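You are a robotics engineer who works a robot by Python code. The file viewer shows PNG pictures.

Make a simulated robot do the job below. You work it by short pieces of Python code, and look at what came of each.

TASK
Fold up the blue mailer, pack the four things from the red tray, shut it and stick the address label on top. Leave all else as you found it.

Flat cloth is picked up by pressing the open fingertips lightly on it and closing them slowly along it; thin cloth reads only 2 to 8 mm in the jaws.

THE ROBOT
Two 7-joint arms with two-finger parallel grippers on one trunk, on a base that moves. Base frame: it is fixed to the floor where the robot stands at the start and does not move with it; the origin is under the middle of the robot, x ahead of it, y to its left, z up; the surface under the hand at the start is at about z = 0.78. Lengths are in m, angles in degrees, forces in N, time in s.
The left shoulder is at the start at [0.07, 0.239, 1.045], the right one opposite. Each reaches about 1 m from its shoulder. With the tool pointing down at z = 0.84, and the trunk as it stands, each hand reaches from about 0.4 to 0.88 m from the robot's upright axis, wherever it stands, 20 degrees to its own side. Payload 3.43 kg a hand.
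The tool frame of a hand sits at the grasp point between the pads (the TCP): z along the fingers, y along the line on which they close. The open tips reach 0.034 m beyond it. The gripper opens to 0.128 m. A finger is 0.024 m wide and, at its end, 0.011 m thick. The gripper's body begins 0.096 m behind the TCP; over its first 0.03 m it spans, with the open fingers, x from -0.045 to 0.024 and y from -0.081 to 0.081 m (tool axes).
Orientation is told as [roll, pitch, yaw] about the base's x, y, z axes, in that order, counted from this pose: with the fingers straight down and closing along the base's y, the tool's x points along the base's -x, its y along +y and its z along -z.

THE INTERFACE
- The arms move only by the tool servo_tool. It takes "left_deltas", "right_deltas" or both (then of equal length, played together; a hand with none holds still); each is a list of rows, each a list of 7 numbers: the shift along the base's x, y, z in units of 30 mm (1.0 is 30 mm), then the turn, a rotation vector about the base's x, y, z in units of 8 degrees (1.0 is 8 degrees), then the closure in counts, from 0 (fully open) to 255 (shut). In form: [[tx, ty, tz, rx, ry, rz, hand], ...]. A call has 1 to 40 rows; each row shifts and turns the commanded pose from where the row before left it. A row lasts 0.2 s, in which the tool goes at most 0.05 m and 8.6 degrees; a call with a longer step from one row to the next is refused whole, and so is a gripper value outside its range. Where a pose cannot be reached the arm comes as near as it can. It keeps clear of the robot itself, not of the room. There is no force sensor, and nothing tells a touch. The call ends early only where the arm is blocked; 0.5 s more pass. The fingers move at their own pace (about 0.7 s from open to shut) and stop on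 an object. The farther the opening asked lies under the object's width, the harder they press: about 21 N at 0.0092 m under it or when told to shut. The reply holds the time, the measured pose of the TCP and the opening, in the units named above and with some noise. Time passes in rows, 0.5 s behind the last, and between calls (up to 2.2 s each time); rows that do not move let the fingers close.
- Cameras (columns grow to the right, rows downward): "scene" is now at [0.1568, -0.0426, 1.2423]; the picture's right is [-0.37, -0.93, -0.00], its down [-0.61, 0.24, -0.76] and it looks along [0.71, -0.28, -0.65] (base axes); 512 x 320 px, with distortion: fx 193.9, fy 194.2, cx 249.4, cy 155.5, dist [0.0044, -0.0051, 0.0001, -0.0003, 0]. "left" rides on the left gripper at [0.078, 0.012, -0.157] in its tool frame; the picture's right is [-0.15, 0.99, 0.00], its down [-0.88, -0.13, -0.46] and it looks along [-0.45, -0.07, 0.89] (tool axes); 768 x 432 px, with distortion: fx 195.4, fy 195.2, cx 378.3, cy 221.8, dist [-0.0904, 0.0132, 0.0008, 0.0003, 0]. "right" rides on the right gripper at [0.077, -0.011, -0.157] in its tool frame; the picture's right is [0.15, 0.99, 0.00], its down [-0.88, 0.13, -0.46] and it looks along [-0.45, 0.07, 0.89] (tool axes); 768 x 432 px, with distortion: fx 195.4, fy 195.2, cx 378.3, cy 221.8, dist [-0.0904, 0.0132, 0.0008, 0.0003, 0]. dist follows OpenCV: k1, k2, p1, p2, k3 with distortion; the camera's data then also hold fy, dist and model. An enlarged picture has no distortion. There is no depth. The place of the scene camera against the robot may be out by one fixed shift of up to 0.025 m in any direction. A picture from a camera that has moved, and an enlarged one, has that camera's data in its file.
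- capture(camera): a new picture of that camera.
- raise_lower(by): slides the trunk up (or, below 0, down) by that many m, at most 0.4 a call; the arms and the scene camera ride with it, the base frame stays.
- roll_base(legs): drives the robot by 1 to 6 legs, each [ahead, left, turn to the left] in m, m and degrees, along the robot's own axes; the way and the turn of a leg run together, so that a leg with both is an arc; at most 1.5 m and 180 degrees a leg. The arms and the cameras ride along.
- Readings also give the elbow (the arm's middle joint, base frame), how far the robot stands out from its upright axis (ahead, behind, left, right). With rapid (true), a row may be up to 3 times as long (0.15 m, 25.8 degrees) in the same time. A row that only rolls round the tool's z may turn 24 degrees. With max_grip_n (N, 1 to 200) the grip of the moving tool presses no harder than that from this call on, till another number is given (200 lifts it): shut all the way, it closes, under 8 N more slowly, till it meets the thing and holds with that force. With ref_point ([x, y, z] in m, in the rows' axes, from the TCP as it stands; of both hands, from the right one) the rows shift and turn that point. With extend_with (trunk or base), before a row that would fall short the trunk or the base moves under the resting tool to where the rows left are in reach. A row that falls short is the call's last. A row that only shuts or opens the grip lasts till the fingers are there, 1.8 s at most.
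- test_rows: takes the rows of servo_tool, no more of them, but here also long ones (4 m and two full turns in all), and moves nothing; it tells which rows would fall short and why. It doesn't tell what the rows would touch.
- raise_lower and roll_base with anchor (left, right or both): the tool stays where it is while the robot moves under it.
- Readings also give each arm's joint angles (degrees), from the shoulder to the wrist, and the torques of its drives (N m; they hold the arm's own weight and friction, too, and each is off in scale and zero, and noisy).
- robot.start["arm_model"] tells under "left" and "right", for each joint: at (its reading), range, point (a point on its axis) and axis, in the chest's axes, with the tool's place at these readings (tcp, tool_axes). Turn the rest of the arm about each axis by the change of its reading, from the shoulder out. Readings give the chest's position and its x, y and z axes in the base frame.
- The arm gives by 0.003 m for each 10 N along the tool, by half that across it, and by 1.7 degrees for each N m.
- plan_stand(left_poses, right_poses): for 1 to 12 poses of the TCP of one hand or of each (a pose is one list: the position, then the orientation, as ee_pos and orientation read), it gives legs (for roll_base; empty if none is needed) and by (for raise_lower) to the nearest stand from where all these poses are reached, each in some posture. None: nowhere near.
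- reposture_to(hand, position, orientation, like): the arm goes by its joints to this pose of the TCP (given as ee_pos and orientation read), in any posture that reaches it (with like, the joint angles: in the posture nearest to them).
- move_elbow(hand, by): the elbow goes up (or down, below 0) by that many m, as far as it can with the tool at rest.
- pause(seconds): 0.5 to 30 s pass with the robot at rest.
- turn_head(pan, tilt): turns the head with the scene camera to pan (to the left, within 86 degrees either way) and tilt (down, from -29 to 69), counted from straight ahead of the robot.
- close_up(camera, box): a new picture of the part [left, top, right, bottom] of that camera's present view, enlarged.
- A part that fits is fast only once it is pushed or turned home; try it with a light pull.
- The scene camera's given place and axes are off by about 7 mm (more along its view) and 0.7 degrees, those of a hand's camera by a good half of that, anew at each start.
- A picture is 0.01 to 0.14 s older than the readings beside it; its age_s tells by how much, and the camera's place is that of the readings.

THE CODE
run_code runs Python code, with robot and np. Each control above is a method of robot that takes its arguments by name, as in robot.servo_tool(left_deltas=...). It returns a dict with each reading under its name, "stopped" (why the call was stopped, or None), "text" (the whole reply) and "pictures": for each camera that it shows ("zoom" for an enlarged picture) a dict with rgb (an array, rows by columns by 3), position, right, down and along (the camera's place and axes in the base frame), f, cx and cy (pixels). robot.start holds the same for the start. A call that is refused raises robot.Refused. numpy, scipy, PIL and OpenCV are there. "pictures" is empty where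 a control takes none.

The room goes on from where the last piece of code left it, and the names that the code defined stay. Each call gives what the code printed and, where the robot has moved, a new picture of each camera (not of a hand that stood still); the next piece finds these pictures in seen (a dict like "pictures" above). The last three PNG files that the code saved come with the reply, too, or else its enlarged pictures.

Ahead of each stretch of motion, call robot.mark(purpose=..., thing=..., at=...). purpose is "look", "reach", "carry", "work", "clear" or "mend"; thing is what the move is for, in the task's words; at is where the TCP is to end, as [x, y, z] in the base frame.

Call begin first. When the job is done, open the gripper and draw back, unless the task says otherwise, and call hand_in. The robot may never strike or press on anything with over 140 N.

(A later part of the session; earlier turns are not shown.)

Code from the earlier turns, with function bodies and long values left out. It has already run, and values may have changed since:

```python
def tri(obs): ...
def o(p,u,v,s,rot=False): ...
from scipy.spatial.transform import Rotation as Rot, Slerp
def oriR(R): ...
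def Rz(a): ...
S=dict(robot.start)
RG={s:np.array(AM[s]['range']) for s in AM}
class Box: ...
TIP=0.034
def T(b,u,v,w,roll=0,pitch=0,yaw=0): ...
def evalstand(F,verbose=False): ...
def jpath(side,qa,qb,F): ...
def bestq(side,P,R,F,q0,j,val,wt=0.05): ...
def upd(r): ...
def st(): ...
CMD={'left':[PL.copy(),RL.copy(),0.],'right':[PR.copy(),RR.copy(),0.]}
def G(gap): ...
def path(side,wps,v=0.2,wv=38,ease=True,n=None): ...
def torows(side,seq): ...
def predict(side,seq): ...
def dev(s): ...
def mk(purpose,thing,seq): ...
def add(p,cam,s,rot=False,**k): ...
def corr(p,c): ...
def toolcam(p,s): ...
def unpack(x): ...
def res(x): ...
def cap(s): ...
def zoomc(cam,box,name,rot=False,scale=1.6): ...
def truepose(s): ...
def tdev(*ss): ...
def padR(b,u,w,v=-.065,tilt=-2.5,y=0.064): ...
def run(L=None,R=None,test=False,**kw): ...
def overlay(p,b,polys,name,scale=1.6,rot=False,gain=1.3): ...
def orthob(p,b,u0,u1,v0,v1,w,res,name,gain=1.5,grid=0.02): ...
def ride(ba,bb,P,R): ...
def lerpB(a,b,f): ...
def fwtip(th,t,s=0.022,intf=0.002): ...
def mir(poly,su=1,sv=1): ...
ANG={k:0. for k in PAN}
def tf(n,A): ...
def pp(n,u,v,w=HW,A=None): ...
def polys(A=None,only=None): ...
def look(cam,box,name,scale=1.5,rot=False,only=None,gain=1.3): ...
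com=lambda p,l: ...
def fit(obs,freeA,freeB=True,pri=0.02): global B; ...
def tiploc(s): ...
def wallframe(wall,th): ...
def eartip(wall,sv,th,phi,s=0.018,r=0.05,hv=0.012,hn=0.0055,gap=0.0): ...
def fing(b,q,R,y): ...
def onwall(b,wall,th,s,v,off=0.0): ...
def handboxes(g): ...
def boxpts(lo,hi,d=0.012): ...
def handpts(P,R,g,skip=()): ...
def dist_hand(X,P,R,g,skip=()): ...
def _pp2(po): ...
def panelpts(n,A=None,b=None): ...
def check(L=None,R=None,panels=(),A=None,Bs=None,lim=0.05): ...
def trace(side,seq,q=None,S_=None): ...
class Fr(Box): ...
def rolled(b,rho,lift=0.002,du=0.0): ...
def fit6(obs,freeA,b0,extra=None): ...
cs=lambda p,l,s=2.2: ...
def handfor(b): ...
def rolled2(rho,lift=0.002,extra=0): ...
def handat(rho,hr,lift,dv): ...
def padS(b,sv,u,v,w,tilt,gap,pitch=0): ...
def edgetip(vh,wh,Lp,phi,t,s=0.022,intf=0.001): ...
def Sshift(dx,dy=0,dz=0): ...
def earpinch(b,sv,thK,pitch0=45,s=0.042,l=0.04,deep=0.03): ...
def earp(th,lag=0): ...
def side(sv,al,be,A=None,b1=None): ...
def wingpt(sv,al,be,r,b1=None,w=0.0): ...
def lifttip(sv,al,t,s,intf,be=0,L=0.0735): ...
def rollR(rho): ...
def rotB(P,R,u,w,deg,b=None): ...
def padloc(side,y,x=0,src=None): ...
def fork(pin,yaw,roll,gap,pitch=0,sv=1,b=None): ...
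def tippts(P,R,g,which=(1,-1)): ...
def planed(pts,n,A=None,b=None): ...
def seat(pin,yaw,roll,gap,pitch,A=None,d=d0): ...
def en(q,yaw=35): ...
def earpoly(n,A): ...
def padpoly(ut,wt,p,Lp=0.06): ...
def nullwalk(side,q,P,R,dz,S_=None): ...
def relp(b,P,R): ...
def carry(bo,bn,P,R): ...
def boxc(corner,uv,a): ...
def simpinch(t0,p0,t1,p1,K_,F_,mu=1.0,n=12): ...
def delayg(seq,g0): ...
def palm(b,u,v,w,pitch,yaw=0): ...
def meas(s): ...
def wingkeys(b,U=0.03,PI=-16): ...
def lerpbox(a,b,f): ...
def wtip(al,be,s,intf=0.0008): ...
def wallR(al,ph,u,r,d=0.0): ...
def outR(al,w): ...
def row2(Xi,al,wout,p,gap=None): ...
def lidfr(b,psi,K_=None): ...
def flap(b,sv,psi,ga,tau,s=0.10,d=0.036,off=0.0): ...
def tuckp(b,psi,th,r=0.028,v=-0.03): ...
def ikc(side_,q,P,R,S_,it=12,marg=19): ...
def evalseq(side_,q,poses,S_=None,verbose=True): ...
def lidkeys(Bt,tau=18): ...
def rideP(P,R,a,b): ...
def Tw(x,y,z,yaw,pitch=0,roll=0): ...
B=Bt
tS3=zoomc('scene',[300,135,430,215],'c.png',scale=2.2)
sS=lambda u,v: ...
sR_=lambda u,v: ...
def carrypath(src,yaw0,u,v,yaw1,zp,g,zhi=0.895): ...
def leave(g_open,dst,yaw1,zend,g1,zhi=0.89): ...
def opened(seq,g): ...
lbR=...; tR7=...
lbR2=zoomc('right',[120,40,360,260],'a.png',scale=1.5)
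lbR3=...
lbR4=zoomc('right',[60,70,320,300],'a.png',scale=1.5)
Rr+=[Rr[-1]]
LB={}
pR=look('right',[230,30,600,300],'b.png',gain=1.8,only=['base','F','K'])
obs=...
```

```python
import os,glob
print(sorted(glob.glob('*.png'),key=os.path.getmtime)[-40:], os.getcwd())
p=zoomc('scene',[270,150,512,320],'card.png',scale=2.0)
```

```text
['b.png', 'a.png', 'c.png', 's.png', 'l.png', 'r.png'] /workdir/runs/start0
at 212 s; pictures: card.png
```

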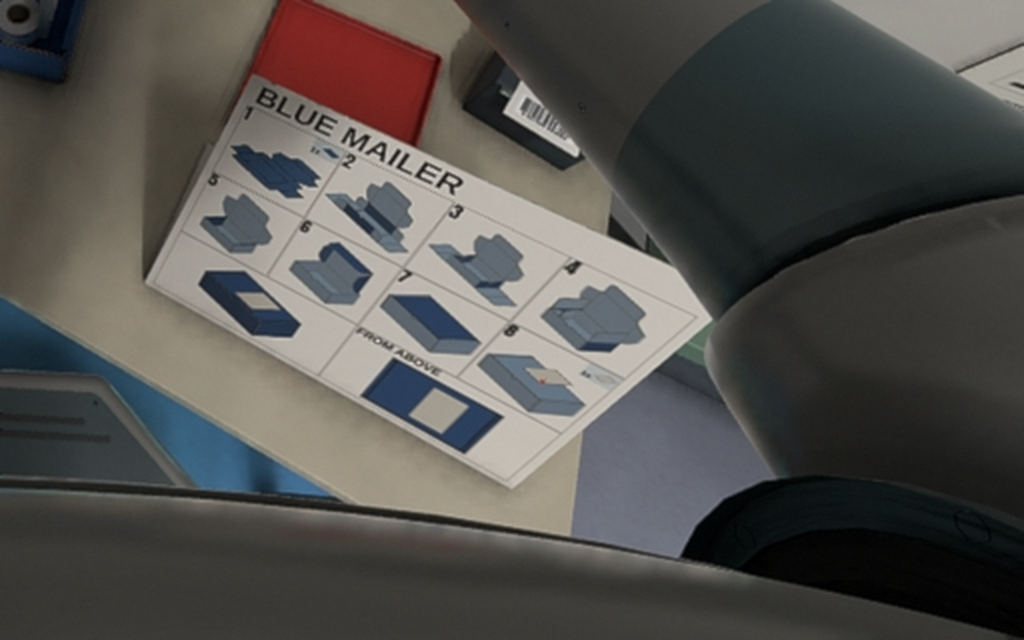

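```python
print(tiploc('right'),CMD['right'][2],tiploc('left'))
PS=83.5
ANG['lid']=PS-ANG['K']
P0,R0_,g0=CMD['right']
go=G(0.068)
rel=[(P0,R0_,go)]*2
sav=CMD['right'];CMD['right']=[P0,R0_,go]
Pt,Rt=tuckp(B,PS,0,r=0.082)
wp=[(*T(B,-0.017,-0.042,0.05),go),(*T(B,-0.017,-0.042,0.10,yaw=8),go),(*T(B,-0.012,-0.038,0.21,yaw=45),G(0.05)),(*T(B,0.005,-0.034,0.285,yaw=70),G(0.04)),(*T(B,0.05,-0.032,0.315,yaw=82),G(0.035)),(Pt,Rt,G(0.035))]
Rq=rel+path('right',wp,v=0.2,wv=38)
CMD['right']=sav
Pl,Rl=flap(B,1,PS,0,15,s=0.155,d=0.046)
print(oriR(Rl),Pl,oriR(Rt),Pt)
from scipy.spatial.transform import Slerp
RL0=CMD['left'][1]
def slerp(Ra,Rb,f): return Rot.from_rotvec(Rot.from_matrix(Rb@Ra.T).as_rotvec()*f).as_matrix()@Ra
def tipR(u,v,w,R): return B.P(u,v,w)-R[:,2]*TIP,R
wl=[(*tipR(-0.085,0.135,0.19,slerp(RL0,Rl,0.35)),G(0.028)),(*tipR(0.0,0.15,0.245,slerp(RL0,Rl,0.72)),G(0.03)),(*tipR(0.06,0.152,0.25,slerp(RL0,Rl,0.92)),G(0.035)),(Pl,Rl,G(0.035))]
Lq=path('left',wl,v=0.2,wv=36,n=len(Rq)-2)
Lq=[tuple(CMD['left'])]*2+Lq
print(len(Rq),len(Lq))
check(Lq,Rq,panels=('lid','tuck','dL','dR','F','iR','iL'),lim=0.08)
run(Lq,Rq,test=True)
qL,_=evalseq('left',np.array(S['left_joint angles']),[w[:2] for w in wl]+[flap(B,1,PS,0,15,0.104,0.042),flap(B,1,90,45,15,0.104,0.042),flap(B,1,95,94,15,0.104,0.042),flap(B,1,120,94,15,0.104,0.042),flap(B,1,146,94,15,0.104,0.042)])
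qR,_=evalseq('right',np.array(S['right_joint angles']),[w[:2] for w in wp]+[tuckp(B,PS,0),tuckp(B,85,40),tuckp(B,86,80),tuckp(B,85,40),tuckp(B,85,40,r=0.085),flap(B,-1,PS,0,15,0.16,0.042),flap(B,-1,PS,0,15,0.104,0.042),flap(B,-1,90,45,15,0.104,0.042),flap(B,-1,95,94,15,0.104,0.042),flap(B,-1,120,94,15,0.104,0.042),flap(B,-1,146,94,15,0.104,0.042)])
```

```text
[-0.0161 -0.0428  0.014 ] 163.359375 [-0.114   0.1009  0.1061]
[ -6.72722895 -14.90133554 -80.00145676] [0.74259408 0.11576372 1.04153148] [ 6.5         0.         98.26113971] [ 0.77882116 -0.07177686  1.11968437]
17 18
{'L-R': (0.04, 1, 'cam'), 'L-wall': (0.042, 17, ''), 'L-lid': (0.038, 16, 'tip'), 'L-tuck': (0.04, 16, 'tip'), 'L-dL': (0.03, 17, 'tip'), 'L-F': (0.041, 1, 'tip'), 'L-iL': (0.051, 0, 'tip'), 'R-table(body)': (0.048, 0, ''), 'R-lid': (0.071, 5, 'body'), 'R-tuck': (0.017, 15, 'tip'), 'R-dR': (0.074, 4, 'body'), 'R-F': (0.049, 0, 'tip'), 'R-iR': (0.017, 0, 'fin')}
 pred left [ 73.  18. -60.  41.  76. -98. -82.] elb [0.42 0.14 1.27] min wall,card [0.065 0.32 ] err 0.0
 pred right [ 91.  -2. -98.  42. 103. -89. -34.] elb [ 0.63 -0.36  1.38] min wall,card [0.344 0.126] err 0.0
18 rows: every row is in reach
   l [ 26  50 -40 125  43 -73  16] elb [0.11 0.25 1.12] wr [0.41 0.09 1.19] clr [ 0.08  0.39 15.11 -0.  ] hand wall 0.20 tab 0.18
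   l [ 55  42 -50  94  76 -87 -34] elb [0.26 0.25 1.2 ] wr [0.58 0.17 1.28] clr [ 0.07  0.49 27.85 -0.  ] hand wall 0.09 tab 0.24
   l [ 67  29 -57  66  79 -97 -63] elb [0.36 0.2  1.24] wr [0.7  0.18 1.29] clr [ 0.11  0.54 17.95 -0.  ] hand wall 0.05 tab 0.24
   l [ 73  18 -61  40  77 -97 -82] elb [0.42 0.14 1.27] wr [0.76 0.18 1.27] clr [ 0.1   0.5  17.94 -0.  ] hand wall 0.04 tab 0.22
   l [ 70  17 -62  39  76 -93 -84] elb [0.42 0.13 1.24] wr [0.75 0.18 1.22] clr [ 0.11  0.49 21.97 -0.  ] hand wall 0.05 tab 0.17
   l [ 57  33 -57  82  66 -84 -18] elb [0.31 0.21 1.19] wr [0.64 0.13 1.22] clr [ 0.1   0.48 25.4  -0.  ] hand wall 0.14 tab 0.17
   l [ 49  31 -55  99  43 -90  43] elb [0.3  0.19 1.14] wr [0.59 0.03 1.21] clr [ 0.11  0.38 24.74 -0.  ] hand wall 0.22 tab 0.17
   l [ 31  40 -55 116  13 -69  55] elb [0.18 0.2  1.09] wr [0.45 0.01 1.12] clr [ 0.12  0.34 28.15 -0.  ] hand wall 0.24 tab 0.13
   l [  7  36 -46 108 -35 -39  76] elb [0.07 0.14 1.02] wr [ 0.37 -0.    0.97] clr [ 0.2   0.32 36.33 -0.  ] hand wall 0.25 tab 0.04
   r [  75    3 -111   71   82  -64   84] elb [ 0.63 -0.41  1.25] wr [ 0.65 -0.1   1.1 ] clr [ 0.39  0.15 26.48 -0.  ] hand wall 0.31 tab 0.05
   r [  79    5 -110   76   84  -67   79] elb [ 0.64 -0.41  1.28] wr [ 0.65 -0.1   1.15] clr [ 0.39  0.18 28.09 -0.  ] hand wall 0.30 tab 0.10
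   r [  89    7 -106   83   91  -73   43] elb [ 0.66 -0.42  1.36] wr [ 0.65 -0.1   1.26] clr [ 0.39  0.22 29.13 -0.  ] hand wall 0.27 tab 0.21
   r [  94    7 -102   81   96  -79   15] elb [ 0.66 -0.42  1.4 ] wr [ 0.67 -0.09  1.34] clr [ 0.38  0.31 30.19 -0.  ] hand wall 0.25 tab 0.28
   r [  95    6 -100   71   98  -82   -5] elb [ 0.65 -0.41  1.41] wr [ 0.72 -0.08  1.37] clr [ 0.37  0.32 28.68 -0.  ] hand wall 0.21 tab 0.32
   r [ 91  -2 -99  42 103 -89 -34] elb [ 0.63 -0.36  1.38] wr [ 0.81 -0.07  1.35] clr [ 0.34  0.3  20.58 -0.  ] hand wall 0.13 tab 0.30
   r [  87   -2 -100   43  101  -85  -34] elb [ 0.63 -0.36  1.35] wr [ 0.8  -0.07  1.3 ] clr [ 0.35  0.28 20.7  -0.  ] hand wall 0.14 tab 0.25
   r [  96    2 -119   92   59  -71   23] elb [ 0.65 -0.39  1.41] wr [ 0.59 -0.1   1.25] clr [ 0.37  0.27 25.4  -0.  ] hand wall 0.24 tab 0.23
   r [  85  -10 -136   94   23 -102   52] elb [ 0.6  -0.32  1.32] wr [ 0.47 -0.12  1.08] clr [ 0.41  0.17 11.08 -0.  ] hand wall 0.27 tab 0.18
   r [  95    3 -117   92   59  -72   23] elb [ 0.65 -0.4   1.4 ] wr [ 0.59 -0.1   1.25] clr [ 0.4   0.22 20.49 -0.  ] hand wall 0.24 tab 0.23
   r [ 100    3 -115   99   62  -77   26] elb [ 0.65 -0.4   1.44] wr [ 0.56 -0.1   1.3 ] clr [ 0.4   0.3  26.38 -0.  ] hand wall 0.27 tab 0.28
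   r [  88   24 -104   73  107  -66  -33] elb [ 0.68 -0.55  1.36] wr [ 0.82 -0.26  1.27] clr [ 0.47  0.28 36.5  -0.  ] hand wall 0.10 tab 0.23
   r [  84   23 -105   72  104  -62  -34] elb [ 0.67 -0.54  1.32] wr [ 0.82 -0.26  1.22] clr [ 0.53  0.26 42.1  -0.  ] hand wall 0.11 tab 0.17
   r [  91   23 -116   96   76  -53   46] elb [ 0.68 -0.54  1.37] wr [ 0.69 -0.24  1.22] clr [ 0.53  0.21 30.77 -0.  ] hand wall 0.20 tab 0.17
   r [  88   13 -113   97   64  -72  109] elb [ 0.67 -0.47  1.35] wr [ 0.62 -0.16  1.21] clr [ 0.46  0.2  31.12 -0.  ] hand wall 0.28 tab 0.17
   r [  82    5 -125  108   33  -89  138] elb [ 0.65 -0.42  1.3 ] wr [ 0.48 -0.18  1.12] clr [ 0.49  0.13 22.1  -0.  ] hand wall 0.32 tab 0.13
   r [  67   -5 -138   96   11 -110  149] elb [ 0.59 -0.36  1.19] wr [ 0.4  -0.2   0.97] clr [ 0.51  0.05  5.07 -0.  ] hand wall 0.34 tab 0.04
at 212 s; pictures: scene
```

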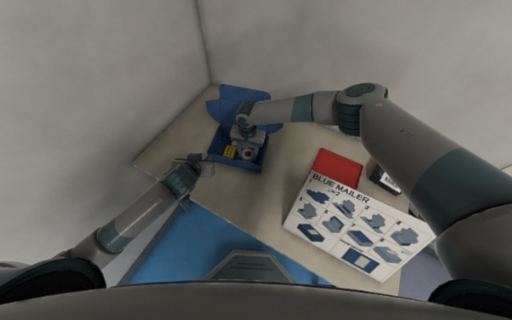

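```python
mk('clear','label roll',Rq[:2]);run(R=Rq[:2])
mk('reach','tuck flap of the mailer',Rq);run(Lq[2:],Rq[2:])
ps=look('scene',[100,0,400,190],'s.png',scale=2.2,gain=1.2)
pl=look('left',[100,0,668,432],'l.png',scale=1.5,gain=1.4)
pr=look('right',[100,0,668,432],'r.png',scale=1.5,gain=1.4)
```

```text
right at [0.6515, -0.1047, 0.8278] dev mm [-0.1 -1.5 -1.2] rot [ 0.  -0.1  0.2] gap 0.0679 q [72, 2, -112, 67, 80, -62, 83] elb [ 0.62 -0.4   1.23]
left at [0.7433, 0.1149, 1.0419] dev mm [ 0.7 -0.9  0.4] rot [-0.3 -0.2 -0.1] gap 0.0348 q [72, 19, -57, 43, 75, -99, -81] elb [0.42 0.14 1.26]
right at [0.7783, -0.0726, 1.1199] dev mm [-0.5 -0.8  0.2] rot [ 0.  -0.  -0.1] gap 0.0349 q [91, -2, -97, 45, 101, -89, -32] elb [ 0.63 -0.37  1.38]
at 217 s; pictures: scene, right, left, s.png, l.png, r.png
```

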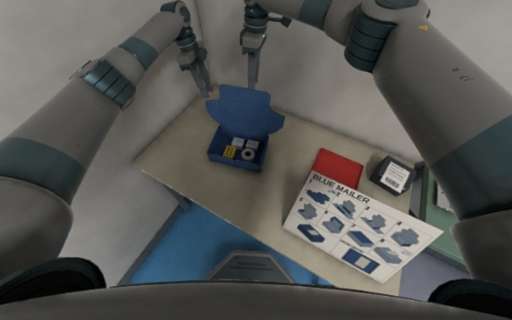

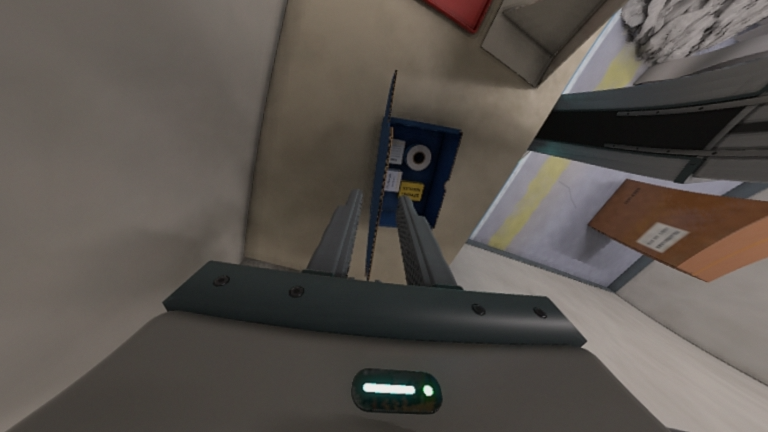

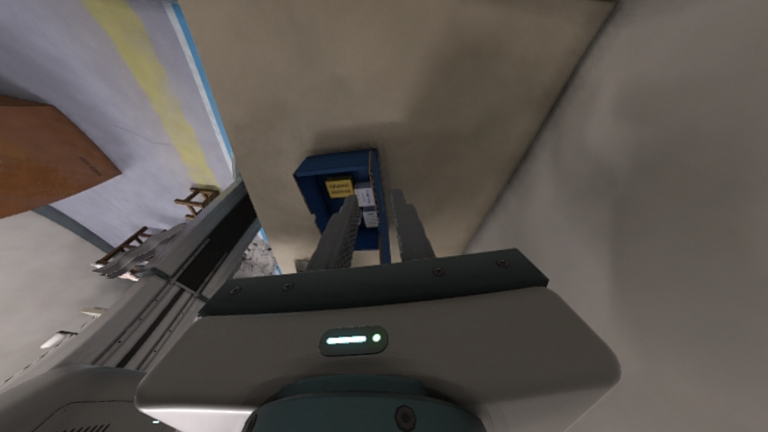

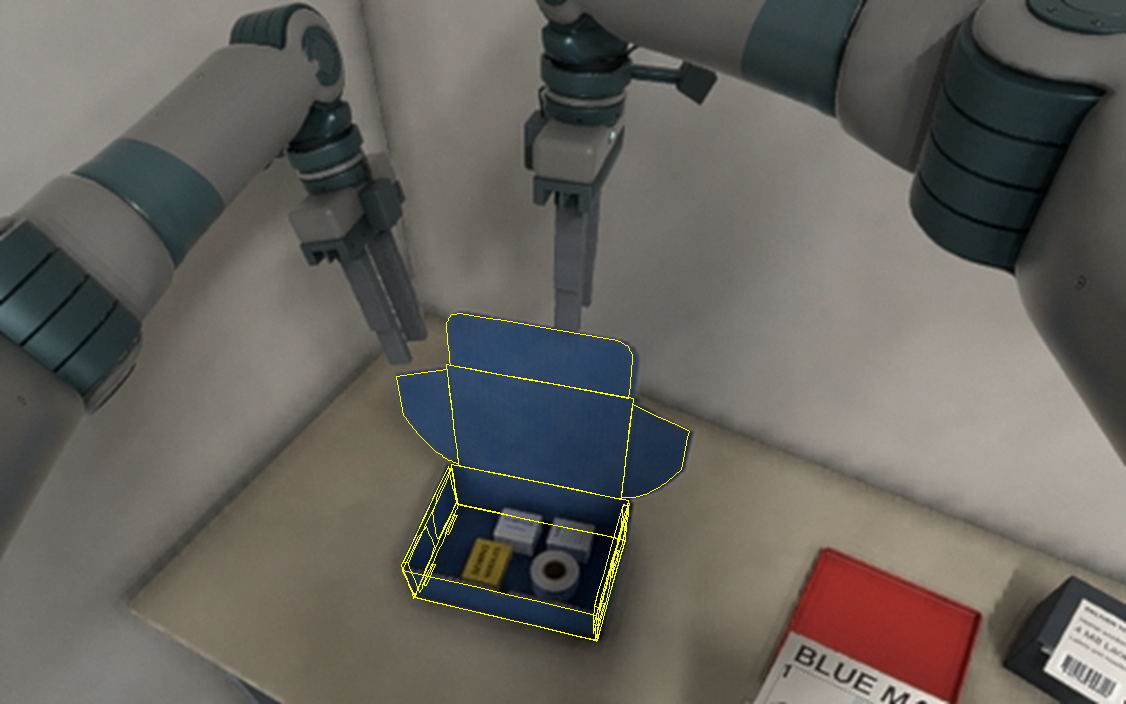

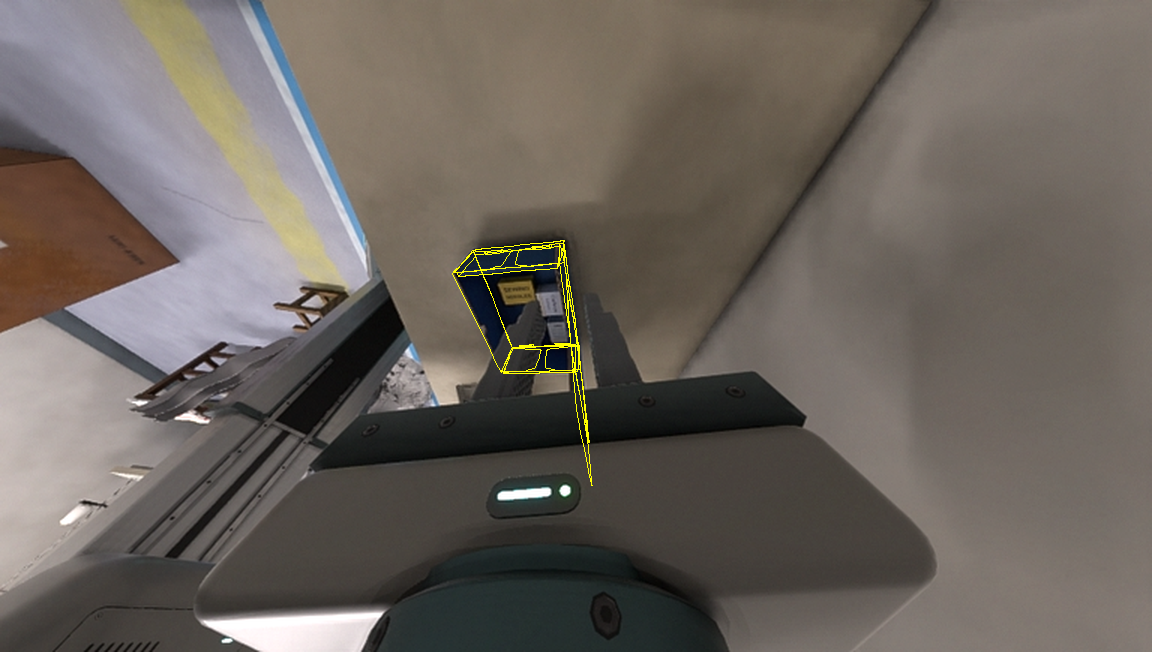

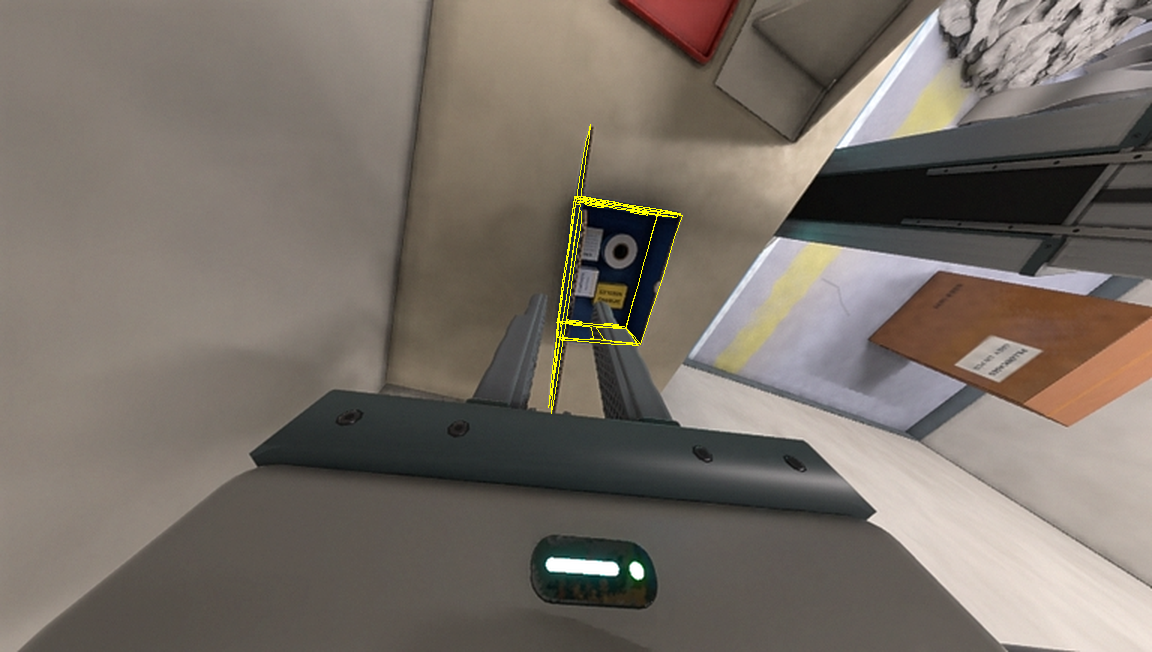

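```python
Rq=path('right',[(*tuckp(B,PS,0),G(0.026))],v=0.12)
Rq=Rq+[(Rq[-1][0],Rq[-1][1],255)]
mk('reach','tuck flap of the mailer',Rq);run(R=Rq)
if S['right_finger_gap']<0.005 and S['right_finger_gap']>0.0002:
    ths=np.cumsum([3.5]+[7]*10+[5,2.5]);print(ths)
    Rq=[(*tuckp(B,PS+3.0*min(1,t/70),t),255) for t in ths]
    if run(R=Rq,test=True):
        mk('work','tuck flap of the mailer',Rq);run(R=Rq)
        ANG['tuck']=ths[-1];ANG['lid']=PS+3-ANG['K']
ps=look('scene',[100,0,400,190],'s.png',scale=2.2,gain=1.2)
pl=look('left',[250,100,500,290],'l.png',scale=1.5,gain=1.6)
pr=look('right',[100,0,668,432],'r.png',scale=1.5,gain=1.4)
```

```text
right at [0.7705, -0.0731, 1.0641] dev mm [-2.3 -0.4 -1.9] rot [-0.3 -0.2  0. ] gap 0.0023 q [87, -1, -99, 46, 100, -85, -31] elb [ 0.63 -0.36  1.35]
[ 3.5 10.5 17.5 24.5 31.5 38.5 45.5 52.5 59.5 66.5 73.5 78.5 81. ]
 pred right [  86.  -12. -138.   94.   24. -103.   54.] elb [ 0.6  -0.31  1.32] min wall,card [0.35 0.17] err 0.0
13 rows: every row is in reach
right at [0.6983, -0.0845, 1.0195] dev mm [ 0.1 -1.   1. ] rot [-0.2  0.4  0.2] gap 0.0023 q [83, -8, -133, 95, 18, -105, 48] elb [ 0.61 -0.33  1.3 ]
at 222 s; pictures: scene, right, s.png, l.png, r.png
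```

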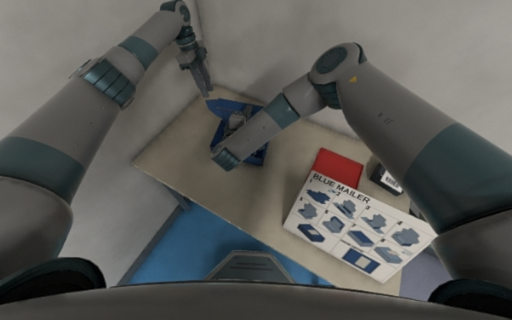

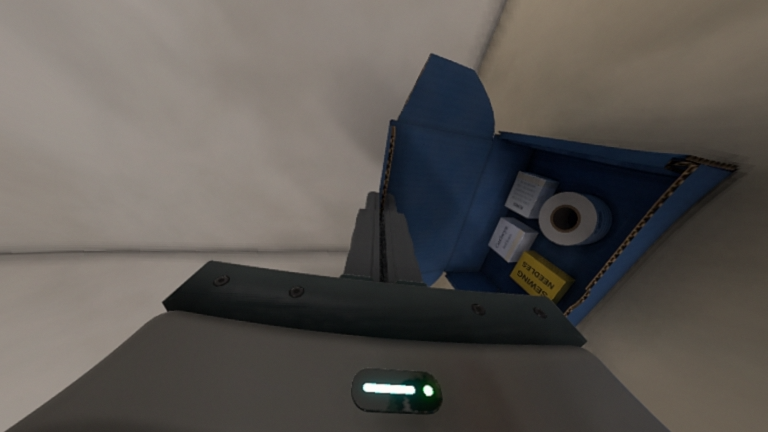

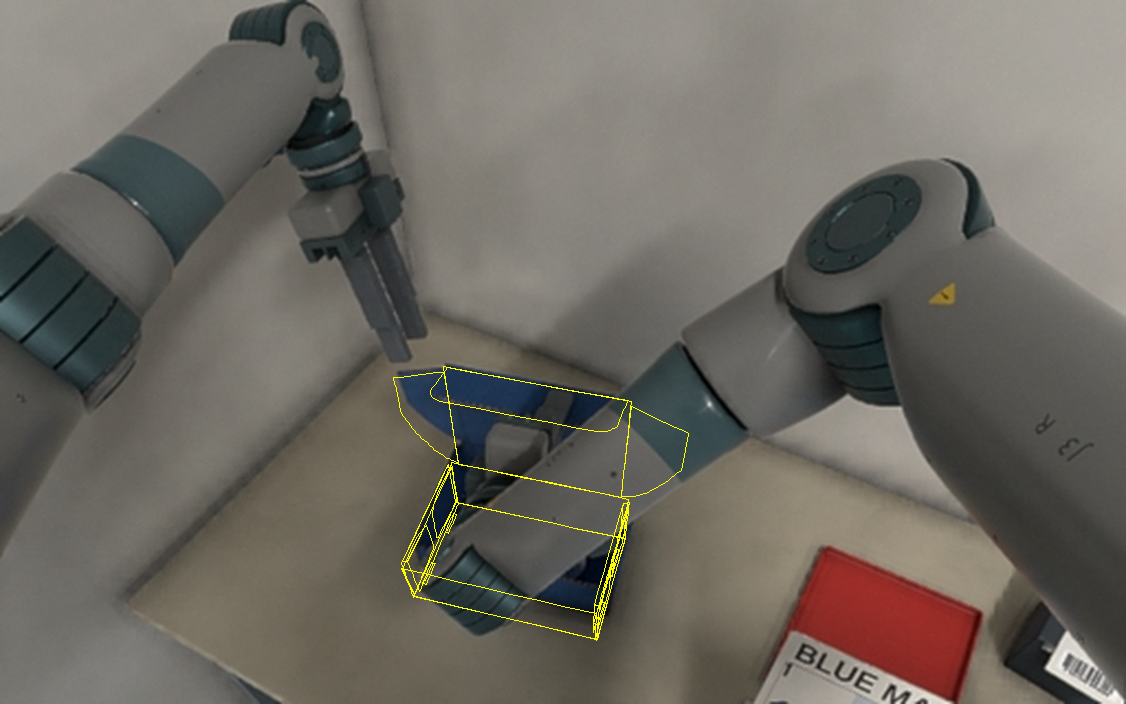

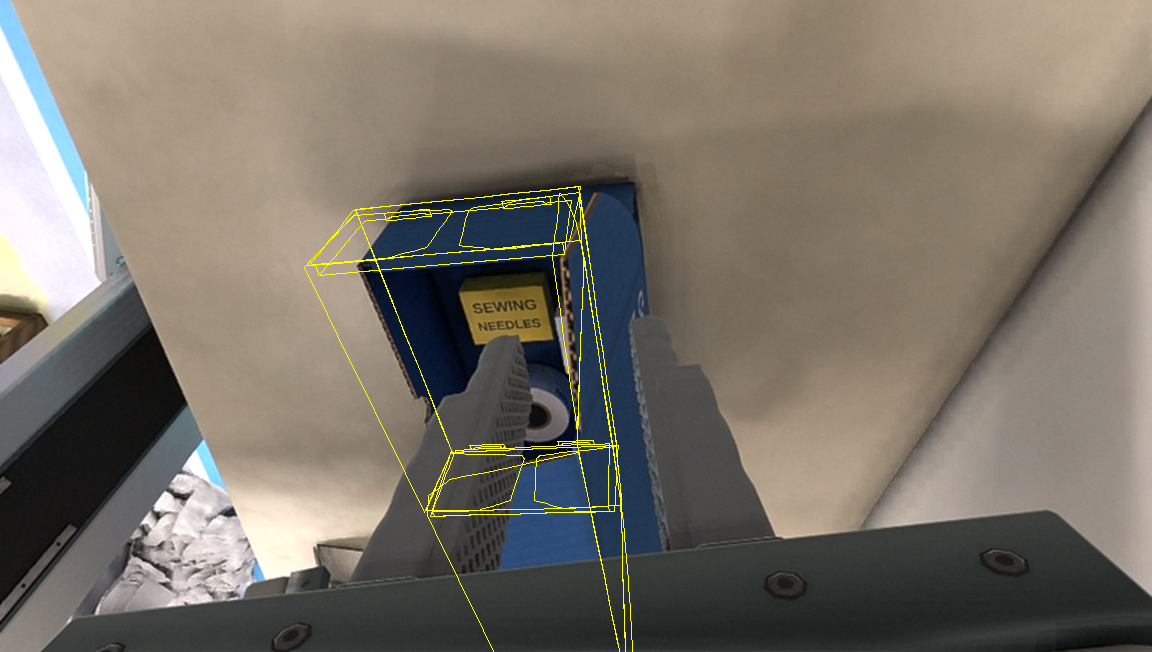

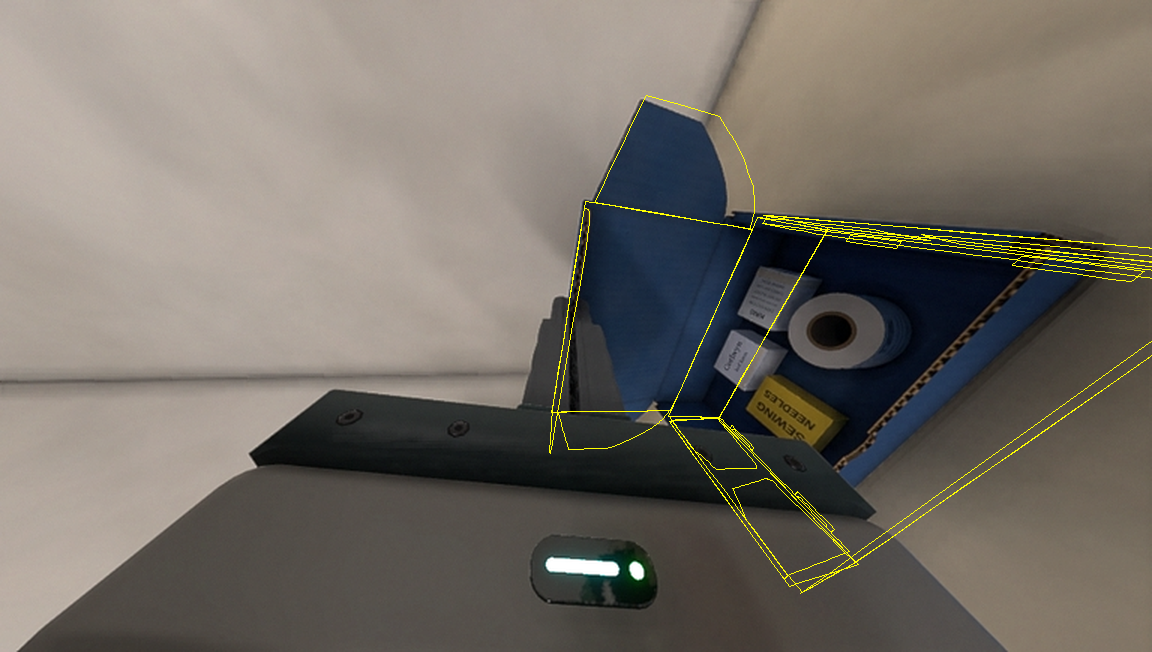

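```python
pl=look('left',[300,130,440,260],'l.png',scale=1.5,gain=2.0,only=[])
pr=look('right',[370,30,768,340],'r.png',scale=1.5,gain=1.9,only=[])
```

```text
at 222 s; pictures: l.png, r.png
```

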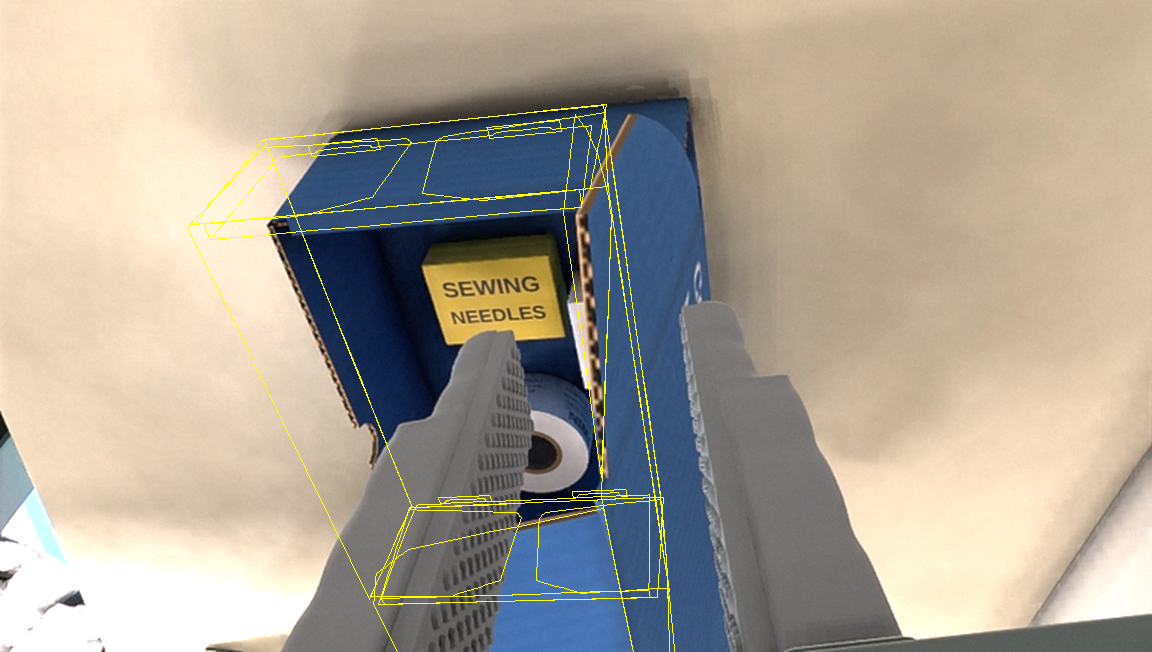

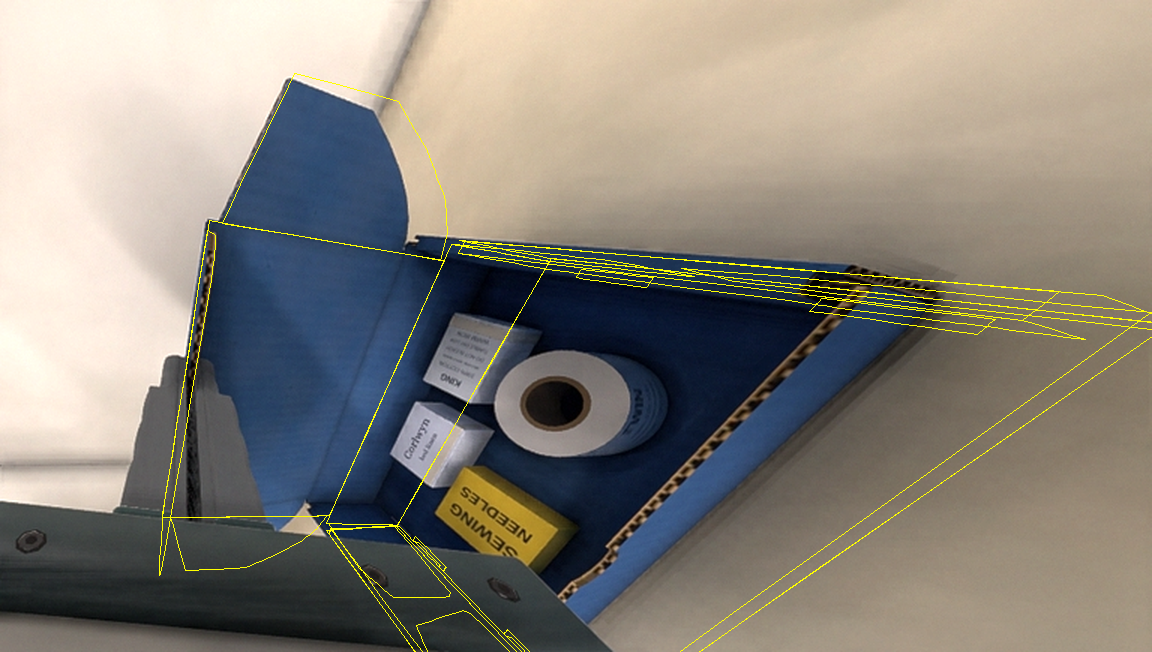

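```python
B_old=B
obs=com(pl,[((688,99),'base',(0.078,0.1175,0)),((338,133),'base',(-0.078,0.1175,0)),((271,223),'F',(-0.1495,0.1155)),((632,116),'dL',(0.215,0.171)),((581,215),'dL',(0.271,0.171)),((697,183),'K',(0.1495,0.1155))])
obs+=com(pr,[((290,79),'dR',(0.271,-0.171)),((373,111),'dR',(0.215,-0.171)),((210,222),'lid',(0.3,-0.106)),((852,268),'oR',(-0.078,-0.1925)),((937,293),'base',(-0.078,-0.1175,0)),((417,236),'oR',(0.078,-0.1925)),((406,250),'lid',(0.152,-0.106))])
fit(obs,['lid','F','K'])
print('psi',ANG['lid']+ANG['K'])
ANG['tuck']=PS+3+81-(ANG['lid']+ANG['K']);print(ANG['tuck'])
overlay(pl,B,polys(),'l.png',1.5,False,2.0);overlay(pr,B,polys(),'r.png',1.5,False,1.9)
ps=look('scene',[100,0,400,190],'s.png',scale=2.2,gain=1.2)
```

```text
B [ 0.6948 -0.0549] 8.39 {'lid': 13.3, 'F': 85.8, 'K': 85.6} res mm [0.9 1.8 0.  1.7 1.2 1.4 1.6 1.6 1.9 3.5 0.7 1.1 2.3]
psi 98.93531107025665
68.56468892974335
at 222 s; pictures: l.png, r.png, s.png
```

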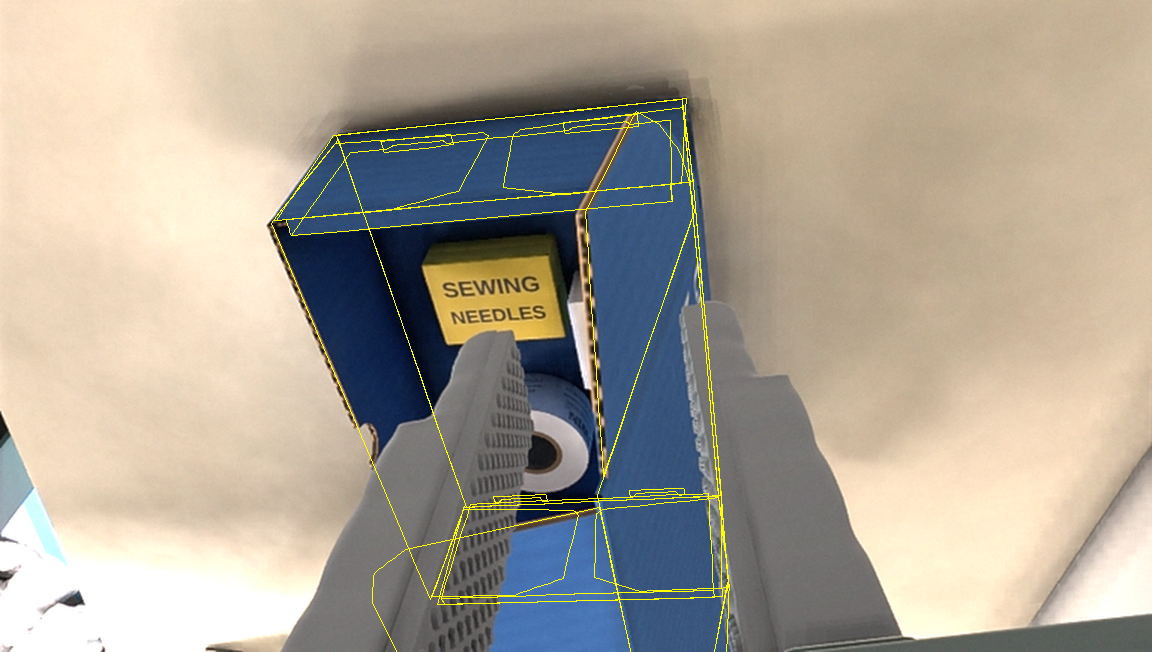

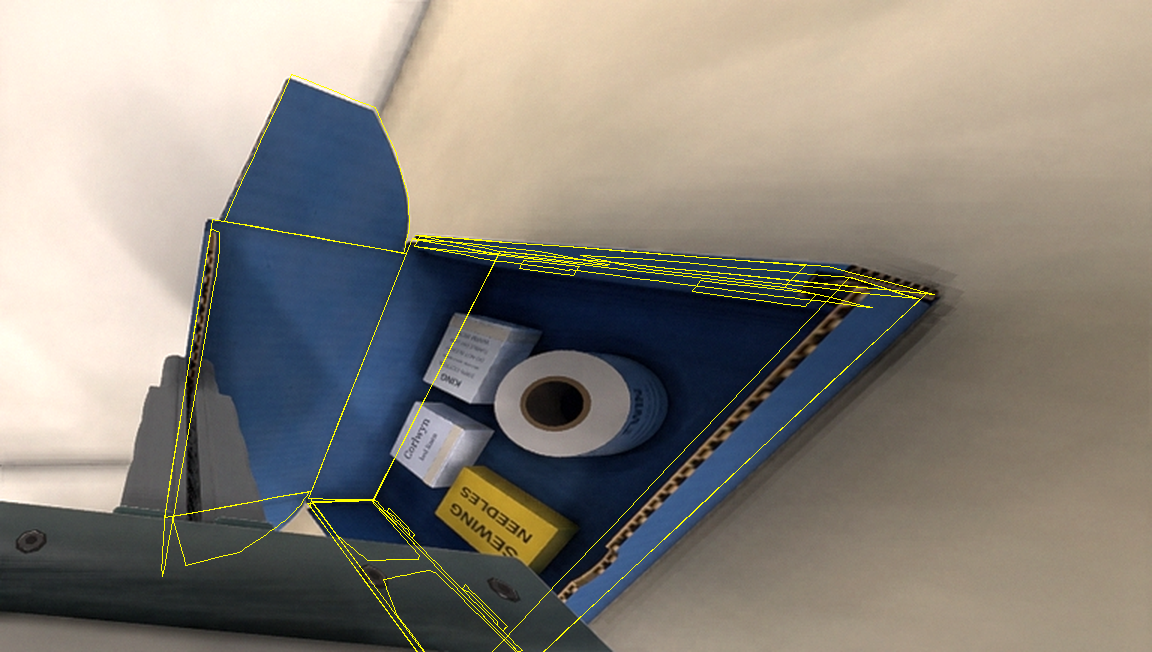

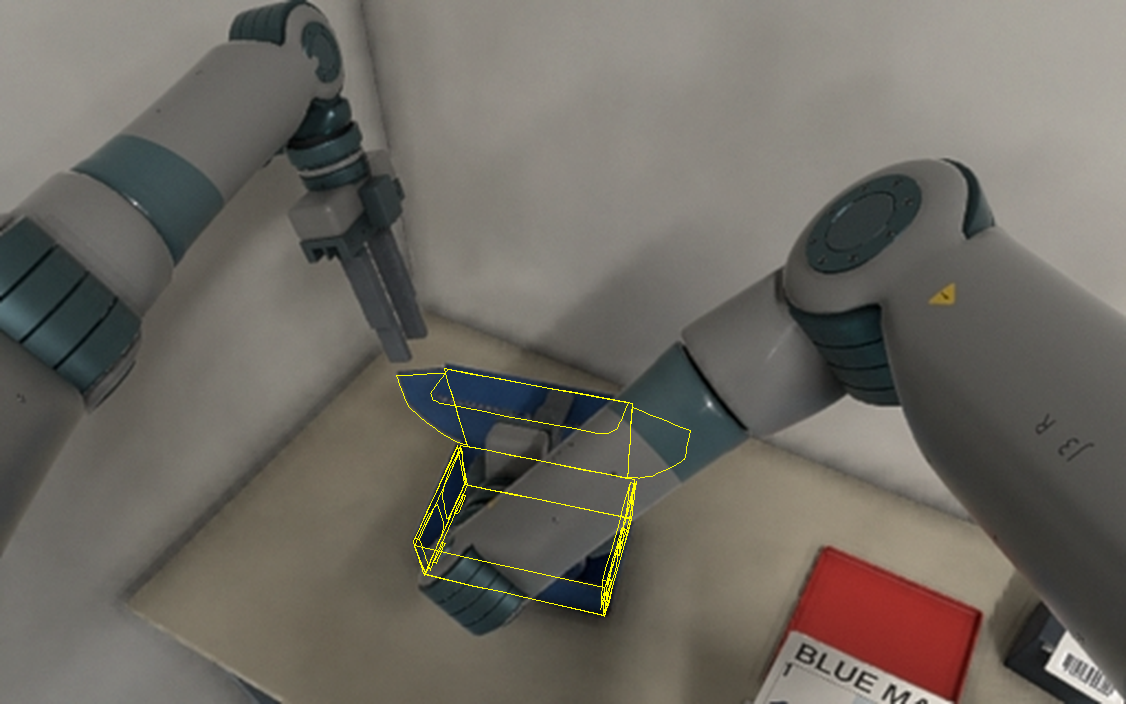

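```python
print(RG['right'].T)
Pc,Rc,_=CMD['right'];et=-Rc[:,2];C=Pc+Rc[:,2]*(TIP+0.028);ev=B_old.P(0,1,0)-B_old.P(0,0,0)
def rotC(a,dC=np.zeros(3)):
    Rr=Rot.from_rotvec(-ev*np.radians(a)).as_matrix();return C+dC+Rr@(Pc-C),Rr@Rc
print(B.loc(C),lidfr(B,99)[0]+0.1505*lidfr(B,99)[1]-C, oriR(rotC(10)[1]),oriR(Rc), rotC(10)[1][:,2],Rc[:,2])
q0=np.array(S['right_joint angles'])
evalseq('right',q0,[rotC(6),rotC(12),rotC(18),rotC(22)])
for a in (12,18): run(R=[(*rotC(x),255) for x in np.linspace(0,a,5)[1:]],test=True)
```

```text
[[ -66.  -23. -147.    2. -164. -115. -172.]
 [ 170.  147.  147.  144.  164.  115.  172.]]
[ 0.0596638  -0.02894281  0.22411676] [-0.00536844  0.02846403 -0.00138108] [-87.5          0.          98.26113971] [-77.5          0.          98.26113971] [ 0.98868157  0.14354828 -0.04361939] [ 0.96616544  0.14027912 -0.21643961]
   r [  79   -9 -134   90   12 -108   48] elb [ 0.6  -0.33  1.27] wr [ 0.47 -0.12  1.04] clr [ 0.43  0.14  6.61 -0.  ] hand wall 0.27 tab 0.16
   r [  75  -10 -135   86    5 -112   47] elb [ 0.59 -0.33  1.24] wr [ 0.46 -0.12  1.01] clr [ 0.43  0.12  3.43 -0.  ] hand wall 0.28 tab 0.14
   r [  71  -10 -135   81   -3 -114   45] elb [ 0.58 -0.33  1.21] wr [ 0.46 -0.12  0.98] clr [ 0.43  0.09  1.22 -0.  ] hand wall 0.27 tab 0.12
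   r [  67   -9 -134   77  -10 -114   42] elb [ 0.57 -0.34  1.19] wr [ 0.47 -0.12  0.96] clr [ 0.43  0.07  0.53 -0.  ] hand wall 0.27 tab 0.11
 pred right [  78.  -12. -140.   87.   11. -111.   52.] elb [ 0.58 -0.31  1.26] min wall,card [0.428 0.13 ] err 0.0
4 rows: every row is in reach
 pred right [  75.  -14. -143.   82.    8. -114.   53.] elb [ 0.57 -0.3   1.24] min wall,card [0.429 0.119] err 0.0
4 rows: every row is in reach
at 222 s; pictures: scene
```

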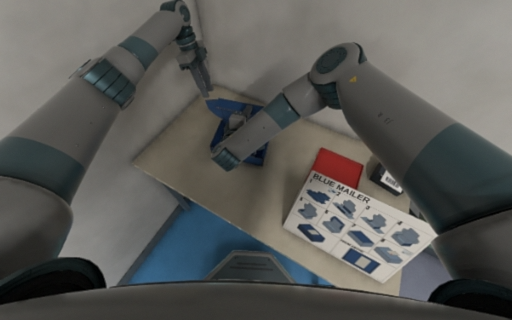

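```python
eu=B.P(1,0,0)-B.P(0,0,0)
seq=[(*rotC(a),255) for a in (4,9,13,14,14)]
back=[(10,0.0,255),(3,0.002,255),(-4.5,0.005,255),(-12,0.008,255),(-19.5,0.011,G(0.006)),(-26,0.014,G(0.016)),(-31,0.016,G(0.026))]
seq2=[(*rotC(a,eu*d),g) for a,d,g in back]
sav=CMD['right'];CMD['right']=list(seq2[-1])
Pe,Re=seq2[-1][:2]
Pf,Rf=flap(B,-1,92,0,15,s=0.158,d=0.046)
P1=Pe-Re[:,2]*0.05
tip1=B.loc(P1+Re[:,2]*TIP);print(tip1)
wp=[(P1,Re,G(0.035)),(*tipR(tip1[0]-0.008,-0.075,tip1[2]+0.018,slerp(Re,Rf,0.3)),G(0.035)),(*tipR(tip1[0]+0.012,-0.135,tip1[2]+0.008,slerp(Re,Rf,0.65)),G(0.035)),(*tipR(0.07,-0.155,0.255,slerp(Re,Rf,0.92)),G(0.035)),(Pf,Rf,G(0.035))]
seq3=path('right',wp,v=0.16,wv=36)
CMD['right']=sav
A1=dict(ANG);A1['lid']=92-ANG['K'];A1['tuck']=42
check(None,seq3,panels=('lid','tuck','dR'),A=[A1],lim=0.08)
for th in (30,50):
    A1['tuck']=th;check(None,seq3[2:],panels=('tuck',),A=[A1],lim=0.08)
print(len(seq3))
run(R=seq+seq2+seq3,test=True)
```

```text
[ 0.01908475 -0.02881095  0.27780842]
{'L-lid': (0.037, 9, 'tip'), 'L-tuck': (0.041, 0, 'tip'), 'R-lid': (0.04, 9, 'tip'), 'R-tuck': (0.011, 0, 'tip'), 'R-dR': (0.033, 9, 'tip')}
{'L-tuck': (0.041, 0, 'tip'), 'R-tuck': (0.02, 0, 'tip')}
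{'L-tuck': (0.041, 0, 'tip'), 'R-tuck': (0.023, 0, 'tip')}
10
 pred right [  88.   27. -102.   82.   95.  -62.  -25.] elb [ 0.68 -0.57  1.35] min wall,card [0.406 0.126] err 0.0
22 rows: every row is in reach
at 222 s; pictures: scene
```

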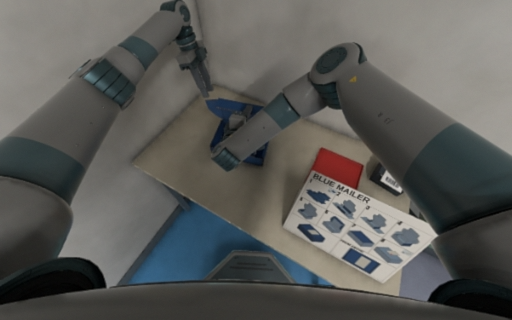

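```python
mk('work','tuck flap of the mailer',seq+seq2);r=run(R=seq+seq2)
ANG['lid']=92-ANG['K'];ANG['tuck']=44
pl=look('left',[300,130,440,260],'l.png',scale=1.5,gain=2.0)
pr=look('right',[300,30,700,340],'r.png',scale=1.5,gain=1.9)
```

```text
right at [0.7306, -0.08, 1.0478] dev mm [ 1.2 -1.1  0. ] rot [-0.1 -0.2  0.4] gap 0.0264 q [84, 5, -107, 96, 36, -88, 22] elb [ 0.65 -0.42  1.31]
at 225 s; pictures: scene, right, l.png, r.png
```

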